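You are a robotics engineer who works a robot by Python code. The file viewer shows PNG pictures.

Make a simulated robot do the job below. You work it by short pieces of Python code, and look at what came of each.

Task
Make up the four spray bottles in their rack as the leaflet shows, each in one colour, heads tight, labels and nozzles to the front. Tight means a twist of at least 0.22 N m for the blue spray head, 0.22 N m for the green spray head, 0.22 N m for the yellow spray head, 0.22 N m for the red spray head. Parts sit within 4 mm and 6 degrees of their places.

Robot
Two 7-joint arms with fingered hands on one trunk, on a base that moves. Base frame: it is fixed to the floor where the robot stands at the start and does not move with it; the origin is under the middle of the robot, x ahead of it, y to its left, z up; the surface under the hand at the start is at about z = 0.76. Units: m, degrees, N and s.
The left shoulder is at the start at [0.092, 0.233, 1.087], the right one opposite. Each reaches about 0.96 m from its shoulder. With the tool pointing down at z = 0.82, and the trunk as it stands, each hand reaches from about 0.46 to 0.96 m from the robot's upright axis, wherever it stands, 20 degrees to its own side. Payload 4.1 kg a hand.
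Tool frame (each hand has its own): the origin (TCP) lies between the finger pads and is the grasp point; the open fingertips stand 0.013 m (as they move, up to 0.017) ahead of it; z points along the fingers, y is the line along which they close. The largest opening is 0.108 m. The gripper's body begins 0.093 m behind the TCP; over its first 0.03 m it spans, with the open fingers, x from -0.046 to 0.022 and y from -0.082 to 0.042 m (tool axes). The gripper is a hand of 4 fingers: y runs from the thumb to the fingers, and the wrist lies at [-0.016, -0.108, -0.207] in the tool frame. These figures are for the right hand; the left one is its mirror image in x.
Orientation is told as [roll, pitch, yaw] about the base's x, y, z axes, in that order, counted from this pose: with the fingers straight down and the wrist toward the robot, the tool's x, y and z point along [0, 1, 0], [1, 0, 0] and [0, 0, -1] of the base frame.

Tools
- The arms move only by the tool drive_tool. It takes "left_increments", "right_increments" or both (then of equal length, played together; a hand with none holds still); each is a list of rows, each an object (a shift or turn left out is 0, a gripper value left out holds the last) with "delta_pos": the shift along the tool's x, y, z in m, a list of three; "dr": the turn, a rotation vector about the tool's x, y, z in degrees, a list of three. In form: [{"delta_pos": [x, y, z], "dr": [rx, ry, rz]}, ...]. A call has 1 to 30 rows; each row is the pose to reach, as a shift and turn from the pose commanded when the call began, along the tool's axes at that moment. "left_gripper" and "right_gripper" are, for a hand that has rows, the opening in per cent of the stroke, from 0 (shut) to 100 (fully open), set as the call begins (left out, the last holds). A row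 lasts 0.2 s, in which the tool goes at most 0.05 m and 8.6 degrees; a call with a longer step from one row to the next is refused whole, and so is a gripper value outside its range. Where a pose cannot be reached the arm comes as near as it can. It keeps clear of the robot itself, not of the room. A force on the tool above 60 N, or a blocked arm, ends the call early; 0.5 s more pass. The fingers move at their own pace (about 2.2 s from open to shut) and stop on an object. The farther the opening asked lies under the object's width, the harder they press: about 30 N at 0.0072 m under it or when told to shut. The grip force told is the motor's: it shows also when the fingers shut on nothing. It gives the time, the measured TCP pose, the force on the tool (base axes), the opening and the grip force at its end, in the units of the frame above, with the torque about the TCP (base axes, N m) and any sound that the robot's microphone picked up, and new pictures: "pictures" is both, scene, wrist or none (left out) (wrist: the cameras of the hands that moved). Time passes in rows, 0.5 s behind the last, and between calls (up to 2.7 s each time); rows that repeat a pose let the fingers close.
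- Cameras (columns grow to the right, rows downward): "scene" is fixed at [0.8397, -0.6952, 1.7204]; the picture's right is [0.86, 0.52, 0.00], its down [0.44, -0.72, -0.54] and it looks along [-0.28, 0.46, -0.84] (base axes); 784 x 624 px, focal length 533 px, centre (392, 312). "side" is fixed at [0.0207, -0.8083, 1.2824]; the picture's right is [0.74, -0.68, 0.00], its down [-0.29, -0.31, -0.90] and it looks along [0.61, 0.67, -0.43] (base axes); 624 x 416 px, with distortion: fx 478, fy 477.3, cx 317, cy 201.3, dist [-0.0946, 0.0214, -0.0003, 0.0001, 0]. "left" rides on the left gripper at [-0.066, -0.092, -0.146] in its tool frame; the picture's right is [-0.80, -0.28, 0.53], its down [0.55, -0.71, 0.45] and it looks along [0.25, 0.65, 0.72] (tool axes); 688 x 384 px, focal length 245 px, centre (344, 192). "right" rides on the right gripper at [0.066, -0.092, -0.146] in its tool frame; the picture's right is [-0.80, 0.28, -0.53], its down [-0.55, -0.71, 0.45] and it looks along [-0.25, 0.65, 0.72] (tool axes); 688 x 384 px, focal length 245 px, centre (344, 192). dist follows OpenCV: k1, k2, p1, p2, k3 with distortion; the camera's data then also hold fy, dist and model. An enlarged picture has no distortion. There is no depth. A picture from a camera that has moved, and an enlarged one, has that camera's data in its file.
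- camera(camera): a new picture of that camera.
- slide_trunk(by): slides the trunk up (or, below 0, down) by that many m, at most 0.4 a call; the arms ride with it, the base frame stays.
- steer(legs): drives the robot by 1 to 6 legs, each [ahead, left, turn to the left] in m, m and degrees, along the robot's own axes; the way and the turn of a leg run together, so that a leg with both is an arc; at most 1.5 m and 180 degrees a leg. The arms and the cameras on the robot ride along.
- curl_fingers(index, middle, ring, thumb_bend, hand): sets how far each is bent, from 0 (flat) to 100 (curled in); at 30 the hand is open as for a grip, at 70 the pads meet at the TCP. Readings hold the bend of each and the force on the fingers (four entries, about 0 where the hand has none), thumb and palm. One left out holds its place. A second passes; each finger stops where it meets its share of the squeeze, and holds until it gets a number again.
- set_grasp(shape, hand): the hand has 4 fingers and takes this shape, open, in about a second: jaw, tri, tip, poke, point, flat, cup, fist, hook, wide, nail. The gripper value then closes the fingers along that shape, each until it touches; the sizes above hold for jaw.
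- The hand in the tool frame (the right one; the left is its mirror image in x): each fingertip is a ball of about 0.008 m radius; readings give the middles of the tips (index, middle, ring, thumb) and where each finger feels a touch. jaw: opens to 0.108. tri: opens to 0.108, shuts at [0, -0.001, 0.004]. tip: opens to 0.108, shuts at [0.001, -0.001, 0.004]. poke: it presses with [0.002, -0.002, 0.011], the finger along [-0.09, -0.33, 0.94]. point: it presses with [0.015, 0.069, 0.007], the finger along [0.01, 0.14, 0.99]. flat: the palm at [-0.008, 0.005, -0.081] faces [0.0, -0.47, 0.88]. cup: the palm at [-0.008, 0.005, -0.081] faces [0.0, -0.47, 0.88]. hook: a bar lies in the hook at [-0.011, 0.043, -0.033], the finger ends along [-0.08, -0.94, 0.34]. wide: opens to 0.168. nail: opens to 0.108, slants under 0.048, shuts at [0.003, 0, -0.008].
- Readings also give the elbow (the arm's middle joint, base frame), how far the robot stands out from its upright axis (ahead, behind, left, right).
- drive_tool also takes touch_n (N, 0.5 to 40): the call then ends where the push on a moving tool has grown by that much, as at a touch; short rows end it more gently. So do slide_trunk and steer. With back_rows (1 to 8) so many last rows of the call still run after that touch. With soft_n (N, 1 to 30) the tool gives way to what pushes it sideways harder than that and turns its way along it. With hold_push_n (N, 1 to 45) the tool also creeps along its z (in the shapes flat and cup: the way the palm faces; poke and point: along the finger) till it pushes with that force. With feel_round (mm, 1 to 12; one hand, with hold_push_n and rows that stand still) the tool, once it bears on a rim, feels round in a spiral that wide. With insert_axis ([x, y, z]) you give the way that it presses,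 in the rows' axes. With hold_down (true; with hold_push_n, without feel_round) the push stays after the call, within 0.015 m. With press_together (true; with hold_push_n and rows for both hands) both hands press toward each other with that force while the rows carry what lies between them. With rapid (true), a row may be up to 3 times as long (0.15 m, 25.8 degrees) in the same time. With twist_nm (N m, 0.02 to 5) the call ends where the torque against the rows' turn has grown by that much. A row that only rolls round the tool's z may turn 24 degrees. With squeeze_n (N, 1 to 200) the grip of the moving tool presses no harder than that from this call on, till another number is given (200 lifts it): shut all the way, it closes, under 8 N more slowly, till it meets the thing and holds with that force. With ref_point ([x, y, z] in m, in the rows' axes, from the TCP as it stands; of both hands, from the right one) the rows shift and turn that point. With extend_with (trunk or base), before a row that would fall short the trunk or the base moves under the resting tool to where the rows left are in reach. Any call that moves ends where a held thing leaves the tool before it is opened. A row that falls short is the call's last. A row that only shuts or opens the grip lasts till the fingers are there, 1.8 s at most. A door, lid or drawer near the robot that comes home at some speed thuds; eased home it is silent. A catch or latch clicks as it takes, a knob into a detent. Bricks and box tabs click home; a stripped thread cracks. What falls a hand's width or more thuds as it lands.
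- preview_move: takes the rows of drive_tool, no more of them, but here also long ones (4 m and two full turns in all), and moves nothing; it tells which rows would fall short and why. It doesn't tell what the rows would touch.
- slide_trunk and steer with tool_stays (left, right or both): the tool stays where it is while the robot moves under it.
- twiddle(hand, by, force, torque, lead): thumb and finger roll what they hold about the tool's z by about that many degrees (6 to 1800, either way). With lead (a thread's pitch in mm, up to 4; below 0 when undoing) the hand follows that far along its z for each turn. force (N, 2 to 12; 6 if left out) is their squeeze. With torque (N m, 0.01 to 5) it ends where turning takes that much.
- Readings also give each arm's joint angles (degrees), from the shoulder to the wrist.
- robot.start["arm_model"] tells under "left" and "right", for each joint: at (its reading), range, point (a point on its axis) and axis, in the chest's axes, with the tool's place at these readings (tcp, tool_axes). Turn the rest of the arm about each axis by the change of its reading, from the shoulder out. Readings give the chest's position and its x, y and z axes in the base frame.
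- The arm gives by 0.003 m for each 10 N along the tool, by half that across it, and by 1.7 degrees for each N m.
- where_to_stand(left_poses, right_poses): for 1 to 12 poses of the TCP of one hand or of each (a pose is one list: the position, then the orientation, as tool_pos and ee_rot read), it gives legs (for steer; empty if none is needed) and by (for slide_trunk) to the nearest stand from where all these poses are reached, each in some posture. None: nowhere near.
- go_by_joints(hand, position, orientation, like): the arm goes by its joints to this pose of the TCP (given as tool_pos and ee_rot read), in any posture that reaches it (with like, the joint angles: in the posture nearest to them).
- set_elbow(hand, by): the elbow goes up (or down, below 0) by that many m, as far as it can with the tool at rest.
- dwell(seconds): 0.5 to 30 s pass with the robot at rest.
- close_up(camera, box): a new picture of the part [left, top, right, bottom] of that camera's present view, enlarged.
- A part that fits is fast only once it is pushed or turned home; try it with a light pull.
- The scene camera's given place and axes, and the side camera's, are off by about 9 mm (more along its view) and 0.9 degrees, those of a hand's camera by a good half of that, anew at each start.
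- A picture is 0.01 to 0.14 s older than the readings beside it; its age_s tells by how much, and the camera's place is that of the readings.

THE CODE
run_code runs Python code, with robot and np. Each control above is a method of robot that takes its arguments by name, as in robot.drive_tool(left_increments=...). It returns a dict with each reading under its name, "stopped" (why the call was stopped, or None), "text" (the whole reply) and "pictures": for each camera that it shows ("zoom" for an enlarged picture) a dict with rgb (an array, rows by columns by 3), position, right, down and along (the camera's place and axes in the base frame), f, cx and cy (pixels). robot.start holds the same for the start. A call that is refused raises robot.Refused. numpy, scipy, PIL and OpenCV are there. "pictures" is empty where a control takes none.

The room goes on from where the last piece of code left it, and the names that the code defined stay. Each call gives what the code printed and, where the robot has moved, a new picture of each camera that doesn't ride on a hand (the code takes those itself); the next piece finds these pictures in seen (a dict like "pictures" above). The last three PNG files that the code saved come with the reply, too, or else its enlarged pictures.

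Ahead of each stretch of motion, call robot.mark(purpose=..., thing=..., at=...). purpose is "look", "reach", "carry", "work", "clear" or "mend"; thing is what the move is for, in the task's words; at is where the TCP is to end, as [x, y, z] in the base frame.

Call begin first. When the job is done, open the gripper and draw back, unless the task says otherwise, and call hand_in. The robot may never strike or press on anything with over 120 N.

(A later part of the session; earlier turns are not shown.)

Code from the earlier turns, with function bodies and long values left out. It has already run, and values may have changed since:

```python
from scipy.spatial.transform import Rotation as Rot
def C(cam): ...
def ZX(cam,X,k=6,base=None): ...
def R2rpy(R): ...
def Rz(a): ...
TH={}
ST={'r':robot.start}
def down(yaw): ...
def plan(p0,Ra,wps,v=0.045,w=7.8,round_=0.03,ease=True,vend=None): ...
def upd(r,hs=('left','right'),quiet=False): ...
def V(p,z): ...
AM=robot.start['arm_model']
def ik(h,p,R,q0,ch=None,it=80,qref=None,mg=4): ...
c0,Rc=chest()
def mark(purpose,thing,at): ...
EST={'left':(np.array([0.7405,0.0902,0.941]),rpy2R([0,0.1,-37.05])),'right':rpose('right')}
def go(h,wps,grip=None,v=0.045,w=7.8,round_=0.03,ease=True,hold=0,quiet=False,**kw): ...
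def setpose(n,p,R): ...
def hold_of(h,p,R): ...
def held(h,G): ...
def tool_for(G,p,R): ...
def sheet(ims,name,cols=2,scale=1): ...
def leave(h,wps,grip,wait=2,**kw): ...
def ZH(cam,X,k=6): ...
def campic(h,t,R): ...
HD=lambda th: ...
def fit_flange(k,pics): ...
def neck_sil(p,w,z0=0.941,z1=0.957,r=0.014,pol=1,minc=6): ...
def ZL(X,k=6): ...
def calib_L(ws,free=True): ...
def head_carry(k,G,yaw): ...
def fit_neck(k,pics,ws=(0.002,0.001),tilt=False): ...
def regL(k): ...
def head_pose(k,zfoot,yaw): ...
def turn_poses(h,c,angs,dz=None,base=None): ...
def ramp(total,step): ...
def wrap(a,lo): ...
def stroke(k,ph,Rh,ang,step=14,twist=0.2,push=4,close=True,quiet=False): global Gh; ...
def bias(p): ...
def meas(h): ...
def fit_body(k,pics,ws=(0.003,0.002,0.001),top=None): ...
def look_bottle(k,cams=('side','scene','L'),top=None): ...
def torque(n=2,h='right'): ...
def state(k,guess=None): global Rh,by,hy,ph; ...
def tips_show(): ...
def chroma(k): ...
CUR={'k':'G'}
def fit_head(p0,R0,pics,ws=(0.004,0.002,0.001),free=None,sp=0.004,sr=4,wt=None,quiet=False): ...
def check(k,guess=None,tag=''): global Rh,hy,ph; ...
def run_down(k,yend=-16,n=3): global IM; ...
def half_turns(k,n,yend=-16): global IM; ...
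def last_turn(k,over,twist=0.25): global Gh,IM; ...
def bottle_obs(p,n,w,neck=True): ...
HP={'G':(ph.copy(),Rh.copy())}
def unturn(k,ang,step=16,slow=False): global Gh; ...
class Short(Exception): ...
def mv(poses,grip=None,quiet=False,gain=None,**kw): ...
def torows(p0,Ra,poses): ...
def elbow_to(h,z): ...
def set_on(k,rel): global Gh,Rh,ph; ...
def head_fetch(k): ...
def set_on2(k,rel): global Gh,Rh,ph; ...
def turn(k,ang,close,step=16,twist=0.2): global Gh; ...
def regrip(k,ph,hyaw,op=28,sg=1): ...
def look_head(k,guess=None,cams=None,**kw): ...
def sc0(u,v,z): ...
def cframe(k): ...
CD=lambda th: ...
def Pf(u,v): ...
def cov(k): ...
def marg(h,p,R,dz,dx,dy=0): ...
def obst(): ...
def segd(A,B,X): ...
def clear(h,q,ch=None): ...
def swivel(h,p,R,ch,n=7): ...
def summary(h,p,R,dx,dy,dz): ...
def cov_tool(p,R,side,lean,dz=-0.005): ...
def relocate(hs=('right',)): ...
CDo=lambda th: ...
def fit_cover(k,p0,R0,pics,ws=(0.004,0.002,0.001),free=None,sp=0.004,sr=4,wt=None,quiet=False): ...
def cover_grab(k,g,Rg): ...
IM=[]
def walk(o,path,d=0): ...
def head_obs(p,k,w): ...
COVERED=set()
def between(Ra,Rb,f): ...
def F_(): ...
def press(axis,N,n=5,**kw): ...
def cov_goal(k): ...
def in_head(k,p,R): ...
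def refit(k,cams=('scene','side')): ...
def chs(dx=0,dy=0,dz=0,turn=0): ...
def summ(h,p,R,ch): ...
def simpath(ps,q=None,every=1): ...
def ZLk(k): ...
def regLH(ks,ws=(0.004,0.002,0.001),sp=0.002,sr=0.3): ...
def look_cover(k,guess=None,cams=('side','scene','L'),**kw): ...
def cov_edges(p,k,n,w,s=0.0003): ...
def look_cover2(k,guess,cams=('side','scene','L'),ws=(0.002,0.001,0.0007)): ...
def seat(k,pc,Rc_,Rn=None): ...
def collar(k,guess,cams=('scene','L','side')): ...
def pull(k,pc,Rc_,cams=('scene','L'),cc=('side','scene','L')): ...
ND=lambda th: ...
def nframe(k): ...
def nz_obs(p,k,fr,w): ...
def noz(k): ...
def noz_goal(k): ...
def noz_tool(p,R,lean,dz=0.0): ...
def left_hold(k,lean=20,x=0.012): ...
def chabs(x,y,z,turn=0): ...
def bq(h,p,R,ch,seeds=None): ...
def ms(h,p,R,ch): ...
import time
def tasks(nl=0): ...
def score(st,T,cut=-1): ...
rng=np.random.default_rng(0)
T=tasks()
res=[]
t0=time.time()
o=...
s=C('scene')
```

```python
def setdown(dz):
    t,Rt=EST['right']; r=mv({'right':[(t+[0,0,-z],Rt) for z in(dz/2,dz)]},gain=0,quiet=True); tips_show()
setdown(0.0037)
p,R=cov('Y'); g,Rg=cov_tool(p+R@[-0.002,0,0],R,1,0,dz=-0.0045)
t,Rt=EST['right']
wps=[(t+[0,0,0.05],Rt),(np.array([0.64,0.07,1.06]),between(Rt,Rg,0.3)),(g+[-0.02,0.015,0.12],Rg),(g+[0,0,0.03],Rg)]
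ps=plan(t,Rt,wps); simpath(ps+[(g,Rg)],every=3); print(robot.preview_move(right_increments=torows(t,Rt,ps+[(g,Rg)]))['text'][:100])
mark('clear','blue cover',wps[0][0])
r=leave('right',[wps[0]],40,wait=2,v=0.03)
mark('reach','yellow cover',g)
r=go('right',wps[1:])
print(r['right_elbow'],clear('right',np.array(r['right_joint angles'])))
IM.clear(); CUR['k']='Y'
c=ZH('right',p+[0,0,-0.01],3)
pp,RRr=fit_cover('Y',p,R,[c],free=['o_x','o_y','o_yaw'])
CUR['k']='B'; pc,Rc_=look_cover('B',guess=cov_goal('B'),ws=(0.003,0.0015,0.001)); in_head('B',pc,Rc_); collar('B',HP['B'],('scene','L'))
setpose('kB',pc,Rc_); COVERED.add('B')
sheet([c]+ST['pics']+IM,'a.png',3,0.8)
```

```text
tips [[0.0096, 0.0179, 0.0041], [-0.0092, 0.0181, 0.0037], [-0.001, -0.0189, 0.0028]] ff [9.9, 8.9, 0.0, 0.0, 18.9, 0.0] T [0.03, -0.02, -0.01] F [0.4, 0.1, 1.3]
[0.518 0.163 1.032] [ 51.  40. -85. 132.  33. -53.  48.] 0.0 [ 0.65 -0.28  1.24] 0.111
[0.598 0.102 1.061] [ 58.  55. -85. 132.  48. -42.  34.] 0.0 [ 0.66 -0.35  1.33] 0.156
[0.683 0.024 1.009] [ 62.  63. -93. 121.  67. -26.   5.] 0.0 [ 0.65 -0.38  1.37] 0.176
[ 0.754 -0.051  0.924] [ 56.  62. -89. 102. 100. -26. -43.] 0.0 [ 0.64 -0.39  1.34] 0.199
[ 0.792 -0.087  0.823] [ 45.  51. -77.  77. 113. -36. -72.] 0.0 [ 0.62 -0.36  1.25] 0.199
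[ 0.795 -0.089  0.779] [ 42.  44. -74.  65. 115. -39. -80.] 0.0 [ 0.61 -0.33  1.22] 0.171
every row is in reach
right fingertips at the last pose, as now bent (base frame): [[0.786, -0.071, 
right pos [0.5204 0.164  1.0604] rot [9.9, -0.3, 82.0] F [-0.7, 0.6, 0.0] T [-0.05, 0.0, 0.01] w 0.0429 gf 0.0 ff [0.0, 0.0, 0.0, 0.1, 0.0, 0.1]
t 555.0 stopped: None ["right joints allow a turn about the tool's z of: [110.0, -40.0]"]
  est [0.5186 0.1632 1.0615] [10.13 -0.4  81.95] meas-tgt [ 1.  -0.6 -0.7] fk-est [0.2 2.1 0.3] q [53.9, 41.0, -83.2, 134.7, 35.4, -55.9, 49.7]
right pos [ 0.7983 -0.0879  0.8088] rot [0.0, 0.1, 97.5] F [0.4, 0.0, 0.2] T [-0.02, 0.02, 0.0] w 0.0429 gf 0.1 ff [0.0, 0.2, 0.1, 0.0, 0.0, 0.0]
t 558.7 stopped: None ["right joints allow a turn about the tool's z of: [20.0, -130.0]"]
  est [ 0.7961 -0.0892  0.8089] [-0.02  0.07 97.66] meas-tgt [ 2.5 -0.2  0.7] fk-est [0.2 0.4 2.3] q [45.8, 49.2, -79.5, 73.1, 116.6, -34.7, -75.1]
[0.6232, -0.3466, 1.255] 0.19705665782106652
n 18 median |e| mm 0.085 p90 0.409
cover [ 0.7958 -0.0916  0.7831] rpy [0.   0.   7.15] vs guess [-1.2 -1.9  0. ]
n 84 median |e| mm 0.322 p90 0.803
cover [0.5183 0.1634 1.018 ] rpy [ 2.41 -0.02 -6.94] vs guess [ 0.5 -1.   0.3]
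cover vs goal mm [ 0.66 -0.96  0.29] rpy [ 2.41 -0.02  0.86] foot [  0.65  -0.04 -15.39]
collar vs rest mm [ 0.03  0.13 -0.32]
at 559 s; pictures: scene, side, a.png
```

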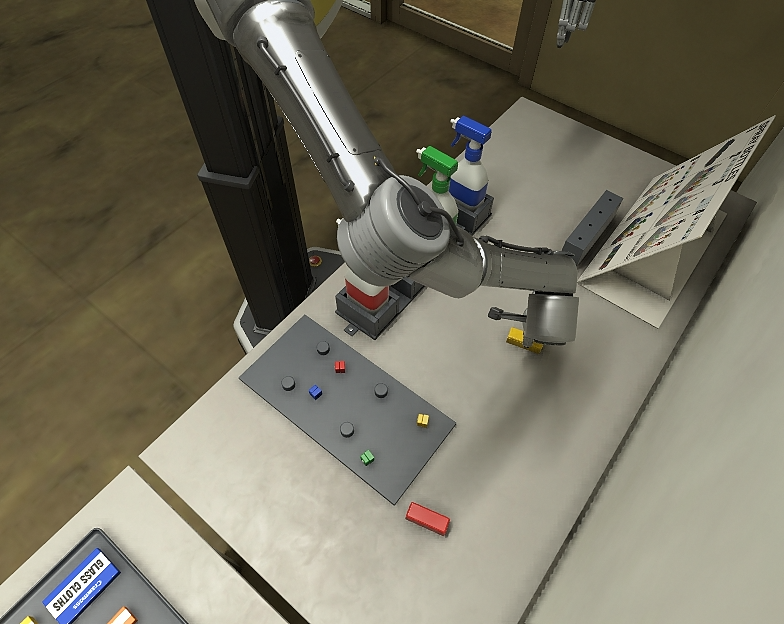

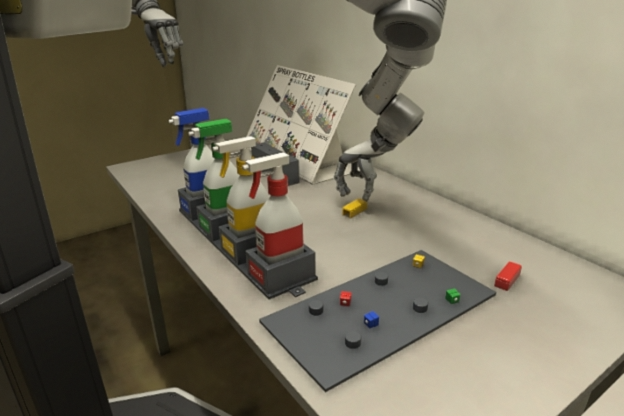

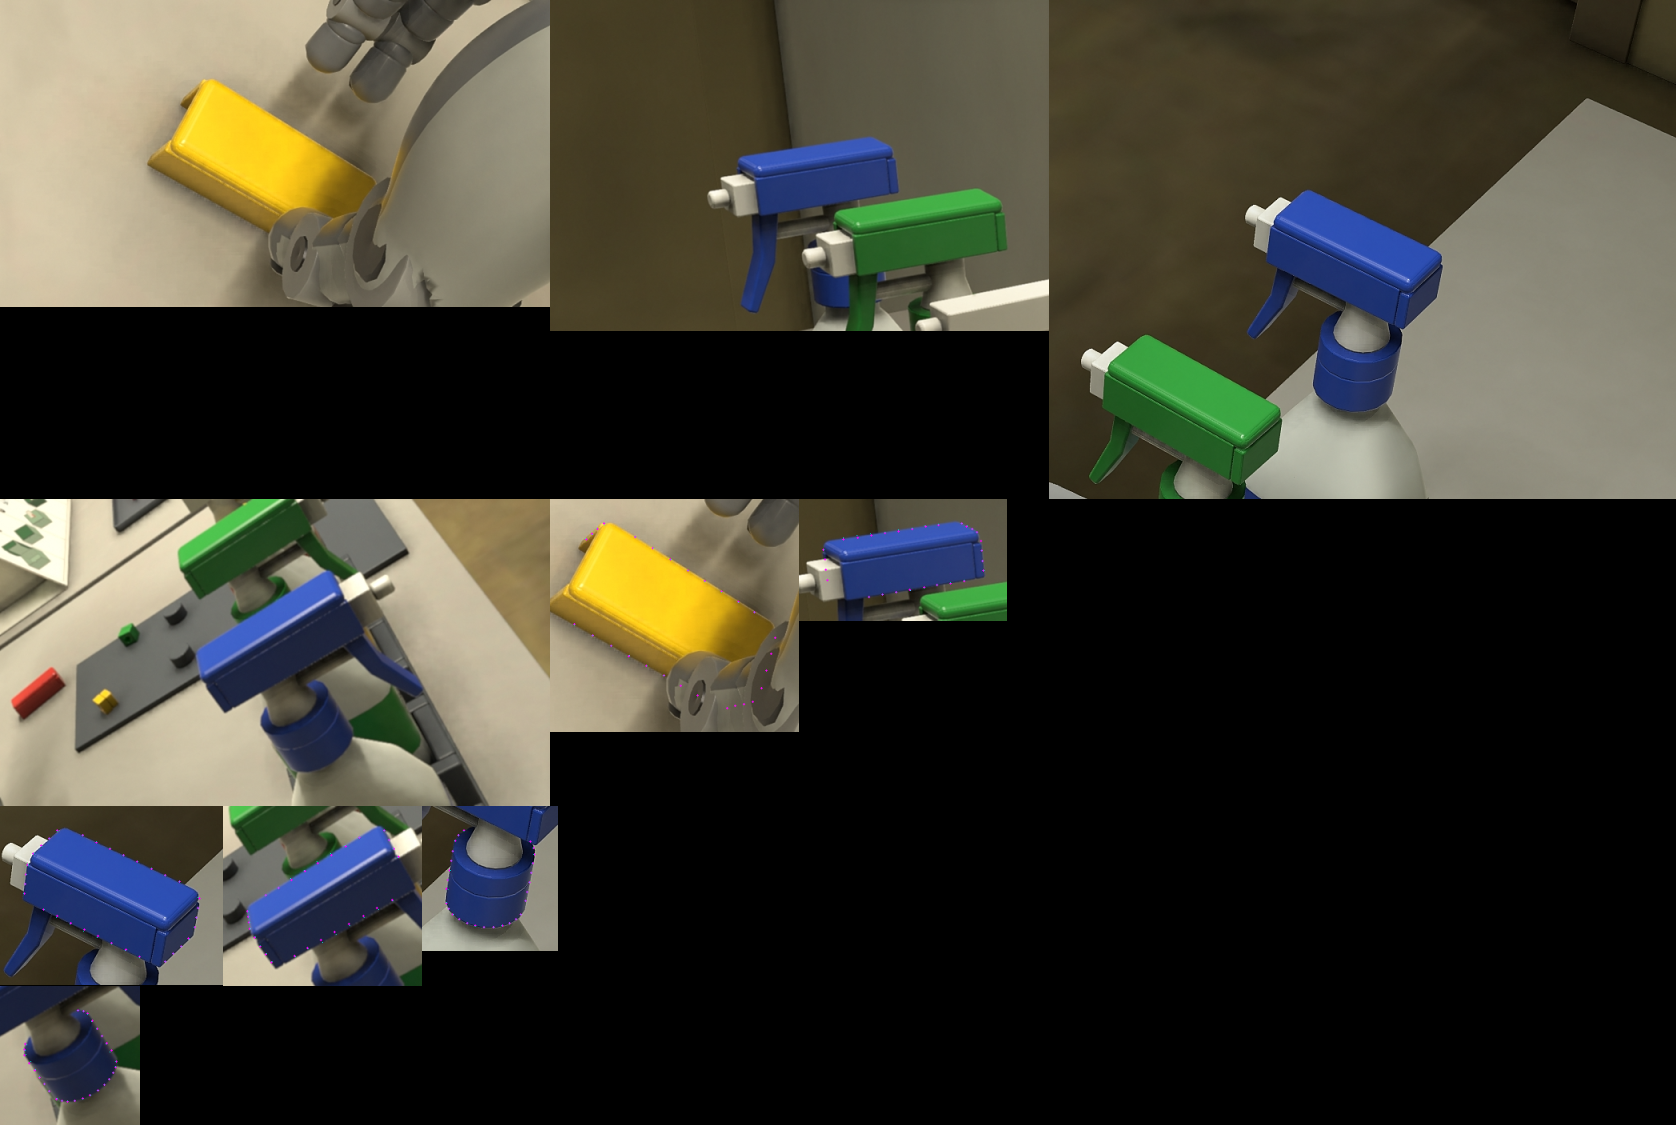

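```python
pm=0.35*p+0.65*pp; g,_=cov_tool(pm+R@[-0.002,0,0],R,1,0,dz=-0.0045)
r=go('right',[(g,EST['right'][1])],v=0.02)
IM.clear(); CUR['k']='Y'; pp,RRr=fit_cover('Y',p,R,[ZX('side',p,6)],free=['o_x','o_y','o_yaw'])
assert np.linalg.norm(pp-p)<0.003
ok=cover_grab('Y',g,Rg); print(ok)
a=ZX('scene',p,6); b=ZX('side',p,6); c=ZH('right',p+R@[-0.01,0,-0.01],3)
pp,RRr=fit_cover('Y',p,R,[a,b],ws=(0.003,0.0015,0.001))
Gc=hold_of('right',pp,Rz(TH['o_yaw'])); print(Gc[0])
sheet([a,b,c]+IM,'a.png',3,0.8)
assert ok
pg,Rgo=cov_goal('Y'); mark('carry','yellow cover',tool_for(Gc,pg,Rgo)[0])
t,Rt=EST['right']
r=go('right',[(t+[0,0,0.05],Rt),(t+[-0.06,0,0.2],Rz(-8)@Rt)]); tips_show(); print(r['right_elbow'])
```

```text
right pos [ 0.7968 -0.0877  0.7786] rot [0.0, 0.1, 97.6] F [0.0, 0.6, -0.2] T [-0.01, 0.01, 0.03] w 0.0429 gf 0.1 ff [0.0, 0.1, 0.1, 0.0, 0.1, 0.0]
t 559.9 stopped: None ["right joints allow a turn about the tool's z of: [20.0, -50.0]"]
  est [ 0.7945 -0.0902  0.7788] [-0.02  0.07 97.65] meas-tgt [1.9 1.3 0.9] fk-est [0.5 1.5 3. ] q [43.1, 45.1, -76.4, 66.3, 116.9, -36.7, -79.9]
n 21 median |e| mm 0.176 p90 0.719
cover [ 0.7971 -0.0897  0.7831] rpy [0.   0.   6.56] vs guess [ 0.  -0.1  0. ]
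  tips [[0.0088, 0.0169, 0.0055], [-0.0105, 0.0181, 0.0033], [-0.0006, -0.0198, 0.0028]] ff [10.5, 8.4, 0.0, 0.0, 18.9, 0.0] T [0.01, -0.01, 0.04] F [1.0, -0.4, 0.4]
0.0193 [[0.0086, 0.0131, 0.0051], [-0.0102, 0.0134, 0.0041], None, [-0.0009, -0.0138, 0.0035]]
True
n 25 median |e| mm 0.213 p90 0.581
cover [ 0.7966 -0.0898  0.784 ] rpy [2.11 0.35 7.95] vs guess [-0.5 -0.2  0.9]
[-0.0022  0.0001 -0.0052]
right pos [ 0.7344 -0.0882  0.9785] rot [-0.3, 0.2, 89.9] F [-0.2, 0.2, 1.0] T [0.0, 0.04, 0.01] w 0.0192 gf 20.2 ff [10.9, 8.3, 0.1, 0.0, 19.0, 0.0]
t 564.3 stopped: None ["right joints allow a turn about the tool's z of: [0.0, 0.0]"]
  est [ 0.7343 -0.0895  0.9791] [-0.15  0.11 89.79] meas-tgt [-0.5  1.5  0.7] fk-est [0.  2.5 3.7] q [64.2, 72.1, -101.7, 116.1, 82.3, -16.4, -19.5]
  tips [[0.0088, 0.0169, 0.0055], [-0.0105, 0.0181, 0.0033], [-0.0006, -0.0198, 0.0028]] ff [10.9, 8.3, 0.1, 0.0, 19.0, 0.0] T [0.0, 0.04, 0.01] F [-0.2, 0.2, 1.0]
[0.6232, -0.4283, 1.4122]
at 564 s; pictures: scene, side, a.png
```

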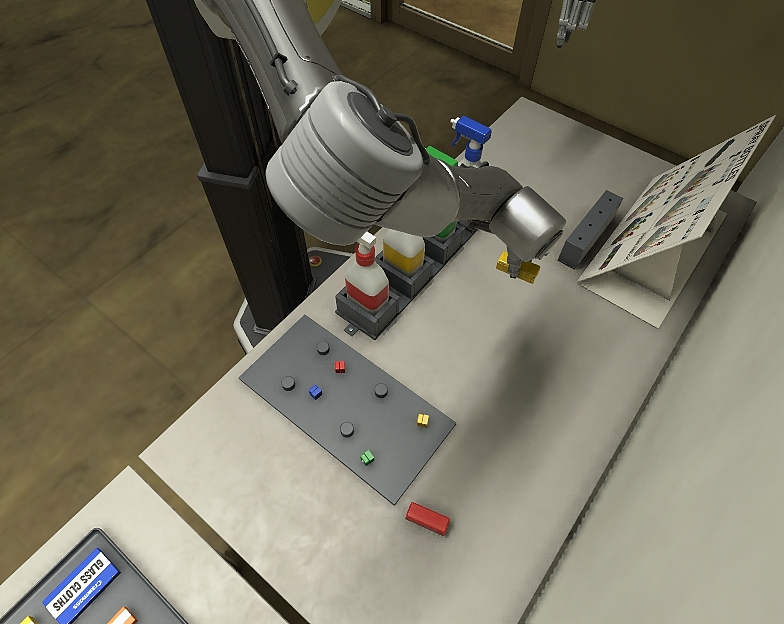

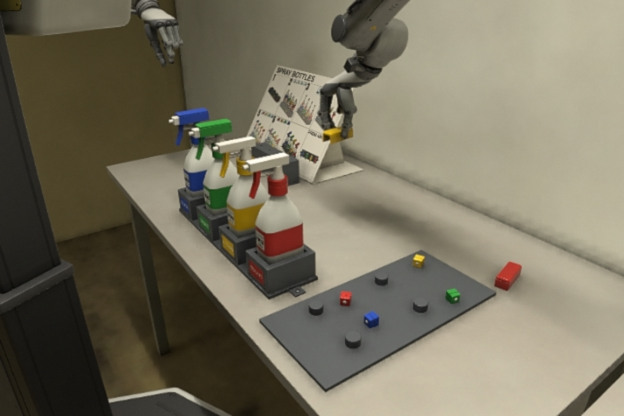

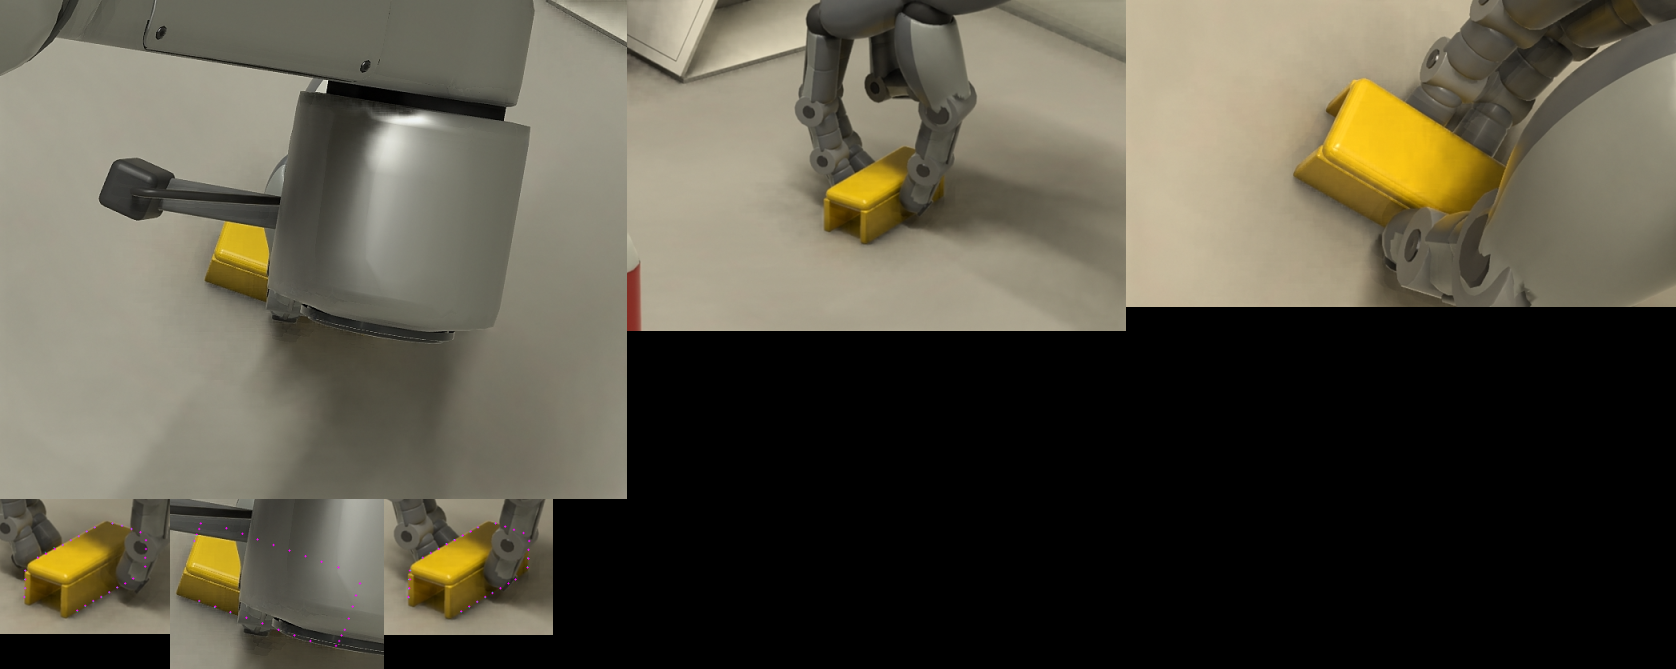

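```python
elbow_to('right',1.21)
x,y,hd=ST['r']['robot x, y, heading']; tgt=np.array([0.048,-0.32]); ph_=16-hd
d=Rz(-(hd+ph_/2))@V(tgt-[x,y],0); print(d,ph_)
r=upd(robot.steer(legs=[[float(d[0]),float(d[1]),float(ph_)]]),quiet=True); print(r['stopped'],r['chest position'],r['robot x, y, heading'],r['right_tool_pos'],r['right_elbow'],r['left_tool_pos'],r['left_ee_rot'],r['left_joint angles'],r['left_elbow'])
relocate(('right','left')); tips_show()
sheet([C('left'),C('right')],'a.png',2)
```

```text
elbow [0.5177, -0.4522, 1.2142] [18.5, 56.1, -34.1, 115.0, 74.6, -59.7, -31.8] None [-0.6997  1.4251  1.8012]
[-0.2    -0.2737  0.    ] -2.1999999999999993
None [0.0517, -0.3177, 1.4158] [0.05, -0.3164, 16.1] [0.618, -0.4282, 0.9803] [0.3899, -0.7845, 1.2139] [0.4959, 0.0781, 1.0989] [0.0, -14.9, -88.9] [58.4, 71.1, -67.7, 98.3, 138.1, -62.9, -84.9] [0.1899, 0.2952, 1.3986]
  tips [[0.0084, 0.017, 0.0043], [-0.0086, 0.0188, 0.004], [-0.0006, -0.0198, 0.0028]] ff [10.6, 8.3, 0.0, 0.1, 19.0, 0.0] T [0.01, -0.03, 0.01] F [-1.5, 0.6, 0.0]
at 569 s; pictures: scene, side, a.png
```

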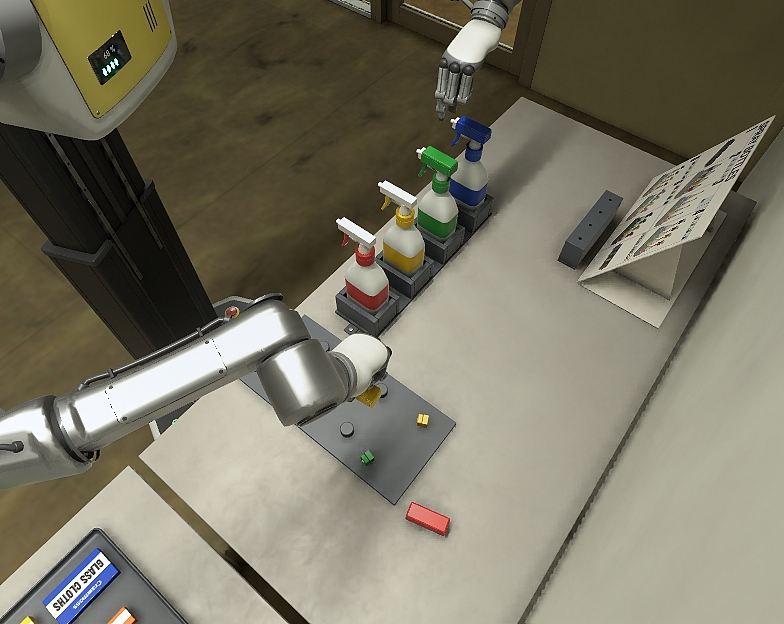

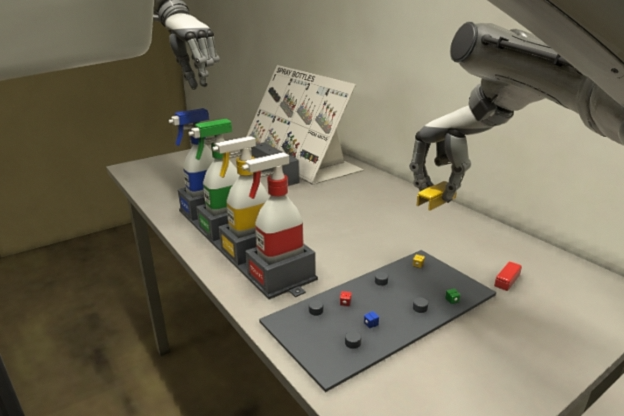

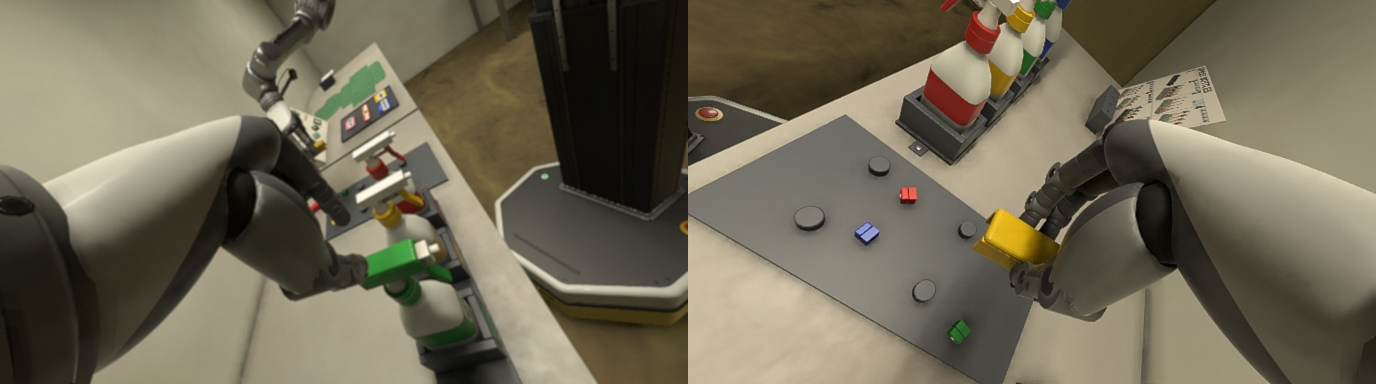

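```python
def ZLk(k): return {'Y':4.5,'R':6,'G':4}.get(k,4)
IM.clear(); regLH('YR',ws=(0.006,0.003,0.002,0.001))
CUR['k']='Y'; gs=held('right',Gc)
pics=[ZX('side',gs[0]),ZX('scene',gs[0]),ZH('right',gs[0]+[-0.01,0,-0.01],3)]
pc,Rc_=fit_cover('Y',*gs,pics,ws=(0.005,0.003,0.002,0.001),sr=8,wt={'right':0.001})
sheet(IM+pics,'a.png',3,1.0); print(R2rpy(EST['right'][1]))
```

```text
n 91 median |e| mm 0.106 p90 0.441
L moved [-0.11 -2.91 -0.08] [-0.08 -0.31  0.62]
n 47 median |e| mm 0.221 p90 0.692
cover [ 0.6193 -0.4301  0.9839] rpy [ 1.09 -0.15 -2.  ] vs guess [-0.3 -1.6 -1.6]
[-0.0801  0.1289 87.8305]
at 569 s; pictures: a.png
```

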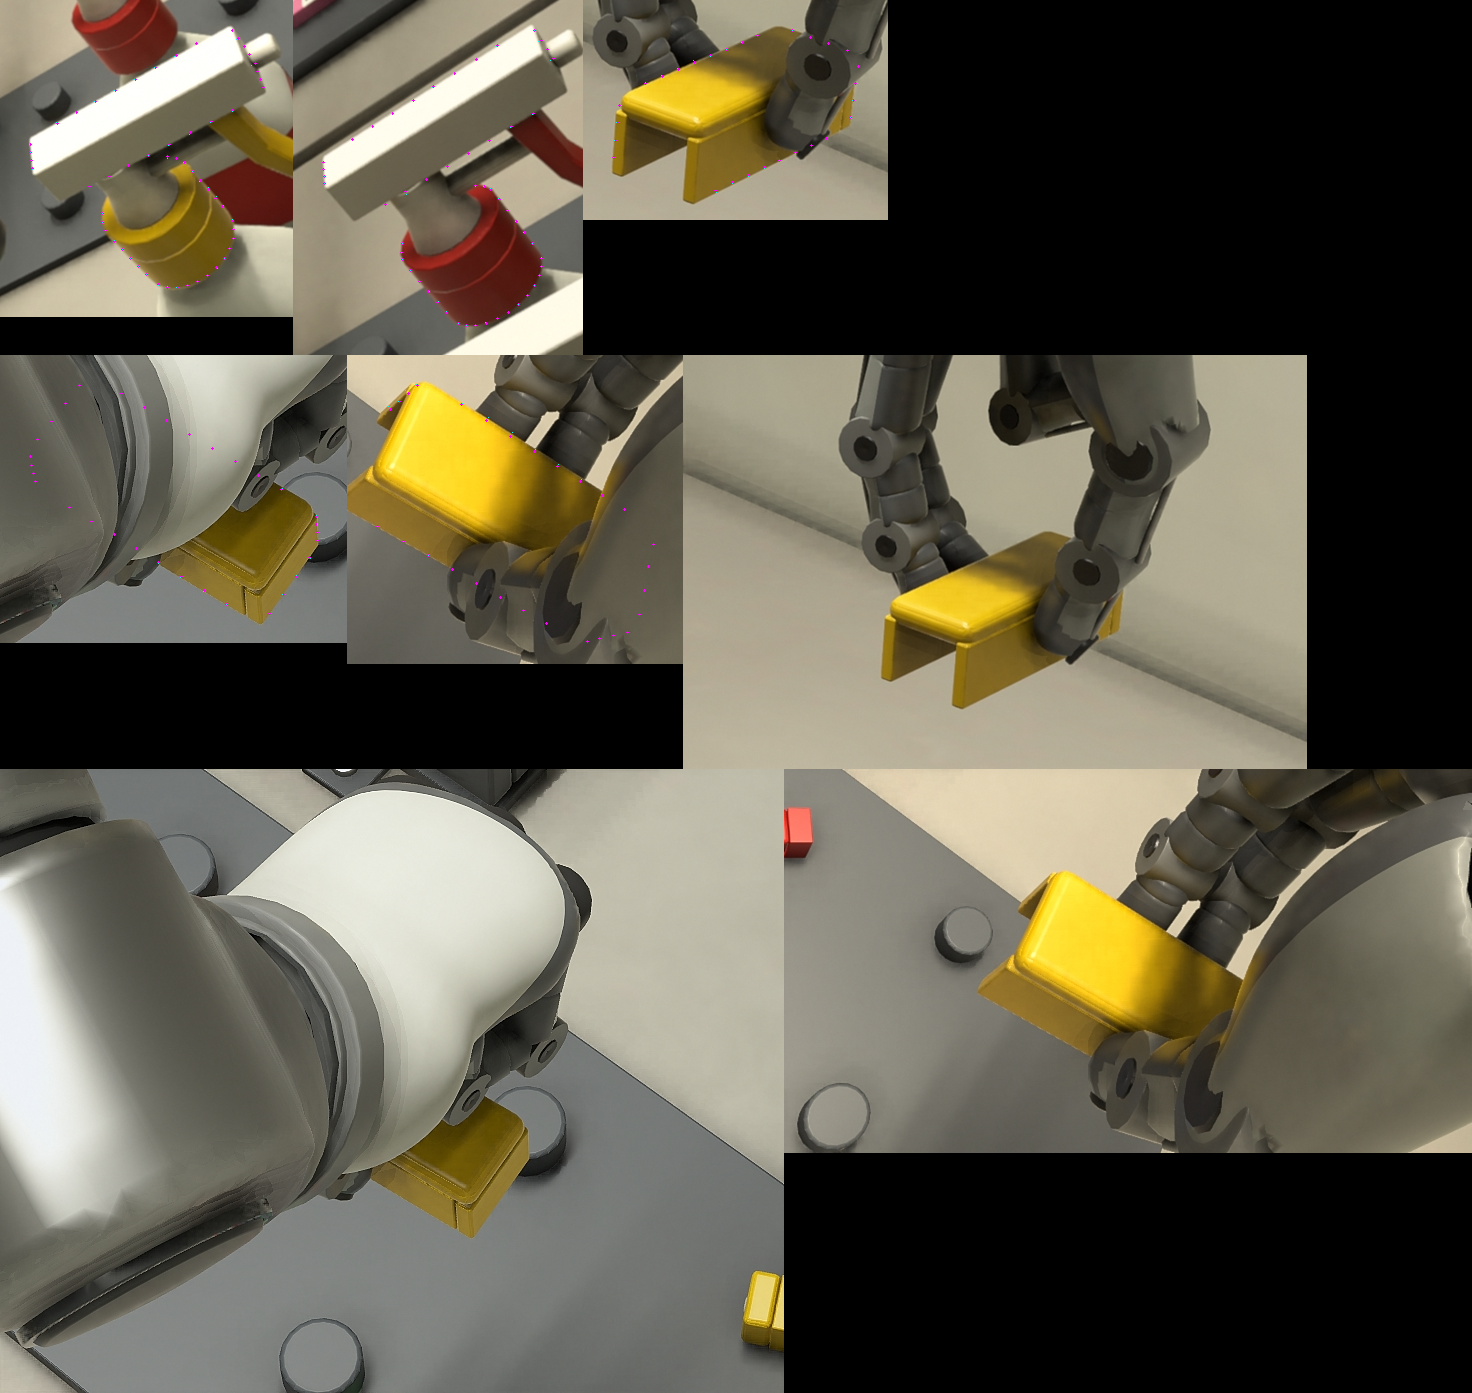

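```python
Gc=hold_of('right',(pc+gs[0])/2,Rz(-2.0))
pg,Rgo=cov_goal('Y'); T,RT=tool_for(Gc,pg+[0,0,0.023],Rgo); print(T,R2rpy(RT))
t,Rt=EST['right']
wps=[(np.array([0.58,-0.25,1.06]),between(Rt,RT,0.6)),(T+[0.015,-0.02,0.025],RT),(T,RT)]
ps=plan(t,Rt,wps); tx=robot.preview_move(right_increments=torows(t,Rt,ps))['text']; print(tx[:200]); simpath(ps,every=2)
assert tx.startswith('every')
r=mv({'right':ps}); tips_show()
IM.clear(); pc,Rc_=look_cover('Y'); IM.clear(); pc,Rc_=look_cover2('Y',(pc,Rc_))
sheet(ST['pics'][:3]+IM,'a.png',3,0.8)
```

```text
[ 0.4853 -0.0726  1.0364] [-0.0801  0.1289 82.8363]
every row is in reach
right fingertips at the last pose, as now bent (base frame): [[0.48, -0.055, 1.031], [0.498, -0.056, 1.031], [0.514, -0.081, 1.106], [0.485, -0.093, 1.032]]
[ 0.614 -0.411  0.988] [ 20.  55. -35. 116.  73. -61. -29.] 0.0 [ 0.39 -0.77  1.21] 0.268
[ 0.598 -0.335  1.022] [ 25.  48. -38. 121.  64. -66. -15.] 0.0 [ 0.42 -0.73  1.19] 0.22
[ 0.58  -0.257  1.055] [ 32.  40. -42. 122.  57. -72.  -3.] 0.0 [ 0.45 -0.67  1.18] 0.188
[ 0.544 -0.178  1.061] [ 35.  30. -48. 121.  47. -76.   6.] 0.0 [ 0.46 -0.6   1.15] 0.153
[ 0.504 -0.102  1.058] [ 38.  19. -54. 117.  39. -78.  13.] 0.0 [ 0.46 -0.52  1.14] 0.139
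[ 0.485 -0.073  1.036] [ 38.  15. -58. 113.  34. -77.  14.] 0.0 [ 0.44 -0.5   1.13] 0.122
right pos [ 0.4876 -0.0722  1.0338] rot [-0.2, 0.1, 82.9] F [0.5, 0.1, 0.1] T [0.0, -0.02, 0.01] w 0.0197 gf 20.6 ff [10.5, 8.6, 0.0, 0.0, 19.1, 0.0]
t 572.5 stopped: None ["right joints allow a turn about the tool's z of: [70.0, -210.0]"]
  est [ 0.4859 -0.073   1.0356] [-0.14  0.13 82.87] meas-tgt [ 1.2 -0.8 -1.7] fk-est [-1.   0.9  0.9] q [38.0, 15.5, -58.2, 113.3, 34.1, -76.1, 14.6]
  tips [[0.0084, 0.017, 0.0043], [-0.0086, 0.0188, 0.004], [-0.0006, -0.0198, 0.0028]] ff [10.5, 8.6, 0.0, 0.0, 19.1, 0.0] T [0.0, -0.02, 0.01] F [0.5, 0.1, 0.1]
n 63 median |e| mm 0.322 p90 0.649
cover [ 0.4874 -0.0756  1.0394] rpy [ 2.65  0.43 -5.1 ] vs guess [-0.3 -1.7 -0.6]
n 78 median |e| mm 0.249 p90 0.544
R2 [-0.3  1.3  2.2] [-0.04  0.03 -0.05]
cover vs goal mm [ 0.49 -2.02 21.7 ] rpy [2.38 0.29 1.7 ] foot [ 0.35 -1.11  6.02]
at 572 s; pictures: scene, side, a.png
```

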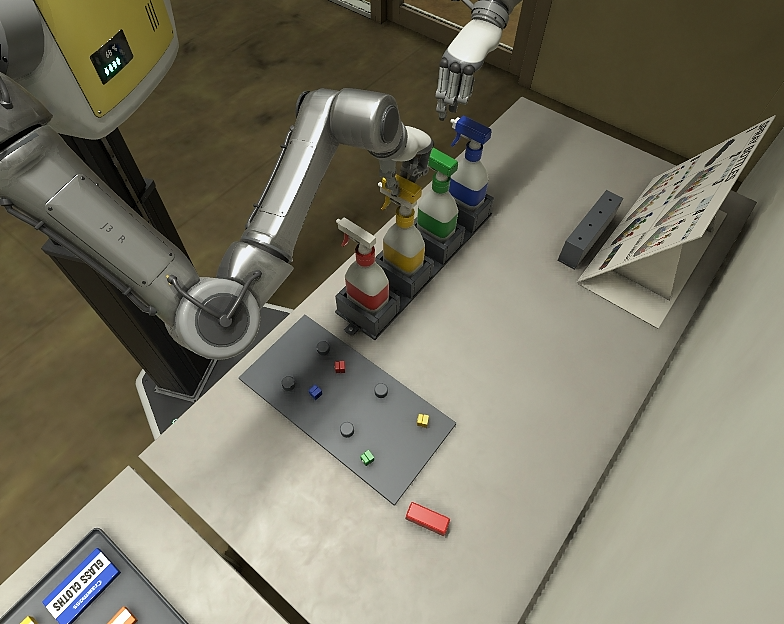

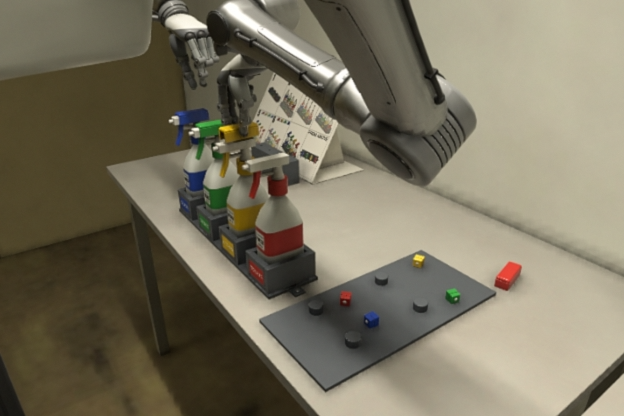

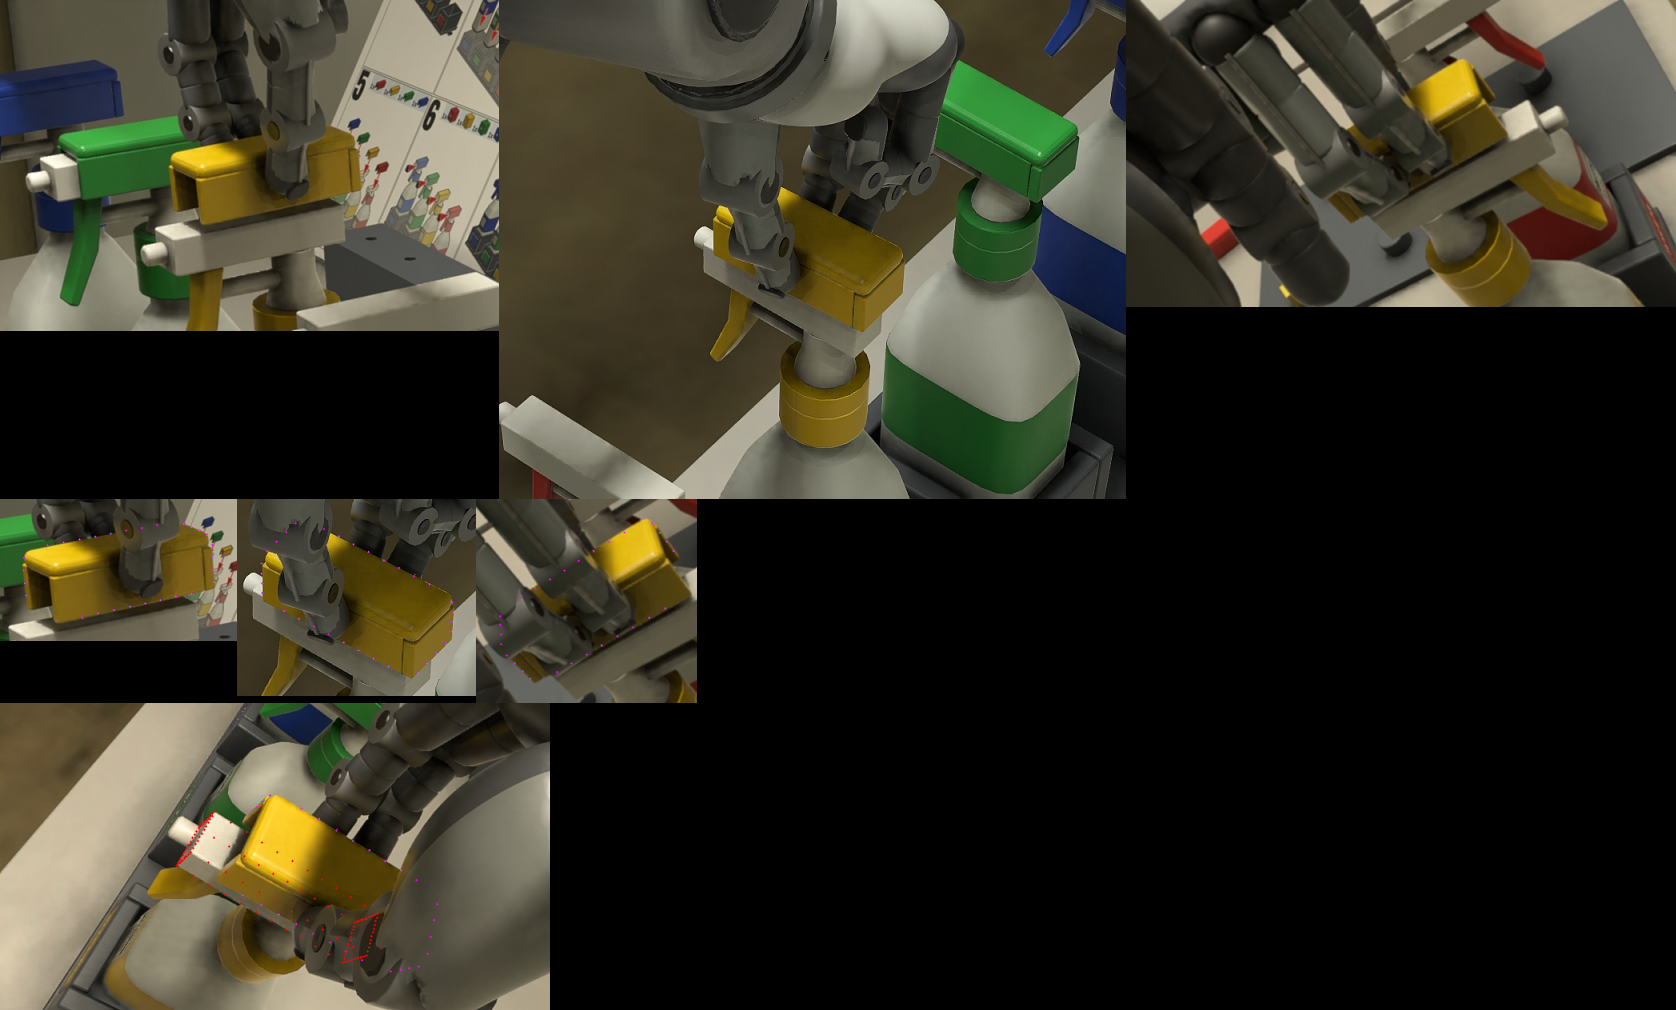

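```python
gs=seat('Y',pc,Rc_,Rz(-1.0)@Rc_)
snap='snap' in ST['r']['text']
IM.clear(); pc,Rc_=look_cover('Y',guess=gs,ws=(0.003,0.0015,0.001)); d,e=in_head('Y',pc,Rc_)
if snap and d[2]<0.001: rose=pull('Y',pc,Rc_)
sheet(ST['pics']+IM,'a.png',3,0.8)
```

```text
right pos [ 0.4867 -0.0716  1.0125] rot [0.0, 0.2, 81.8] F [-0.2, -0.1, 1.4] T [0.03, -0.01, -0.01] w 0.0198 gf 19.7 ff [10.8, 8.5, 0.0, 0.0, 19.4, 0.0]
t 575.7 stopped: stopped in row 12 (right hand): the force on the tool changed by as much as was asked; the commanded pose now lies on the row's line, as far along as the tool got ["right joints allow a turn about the tool's z of: [70.0, -150.0]", 'heard: snap', "stopped in row 12 (right hand): the force on the tool changed by as much as was asked; the commanded pose now lies on the row's line, as far along as the tool got"]
  est [ 0.4857 -0.0713  1.0136] [-0.04  0.16 81.89] meas-tgt [ 0.1 -0.4  2.3] fk-est [-1.1  1.3  1.3] q [36.4, 15.0, -59.3, 111.0, 32.1, -73.8, 14.3]
SOUND ['heard: snap']
  tips [[0.0084, 0.017, 0.0043], [-0.0086, 0.0188, 0.004], [-0.0006, -0.0198, 0.0028]] ff [10.8, 8.5, 0.0, 0.0, 19.4, 0.0] T [0.03, -0.01, -0.01] F [-0.2, -0.1, 1.4]
n 56 median |e| mm 0.248 p90 0.713
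cover [ 0.4883 -0.0742  1.0185] rpy [ 3.27  1.34 -5.68] vs guess [ 1.  -0.1  1. ]
cover vs goal mm [ 1.11 -0.44  0.7 ] rpy [3.27 1.34 1.32] foot [  0.57   0.8  -14.96]
collar vs rest mm [ 0.63 -0.31  1.03]
  tips [[0.01, 0.0165, 0.0031], [-0.0086, 0.0188, 0.004], [-0.0006, -0.0198, 0.0028]] ff [10.5, 8.6, 0.0, 0.1, 19.0, 0.0] T [0.08, -0.01, 0.03] F [-0.1, -0.3, -0.7]
collar vs rest mm [ 0.46 -1.15  3.73]
collar rose 2.7 cover rose 2.8
at 577 s; pictures: scene, side, a.png
```

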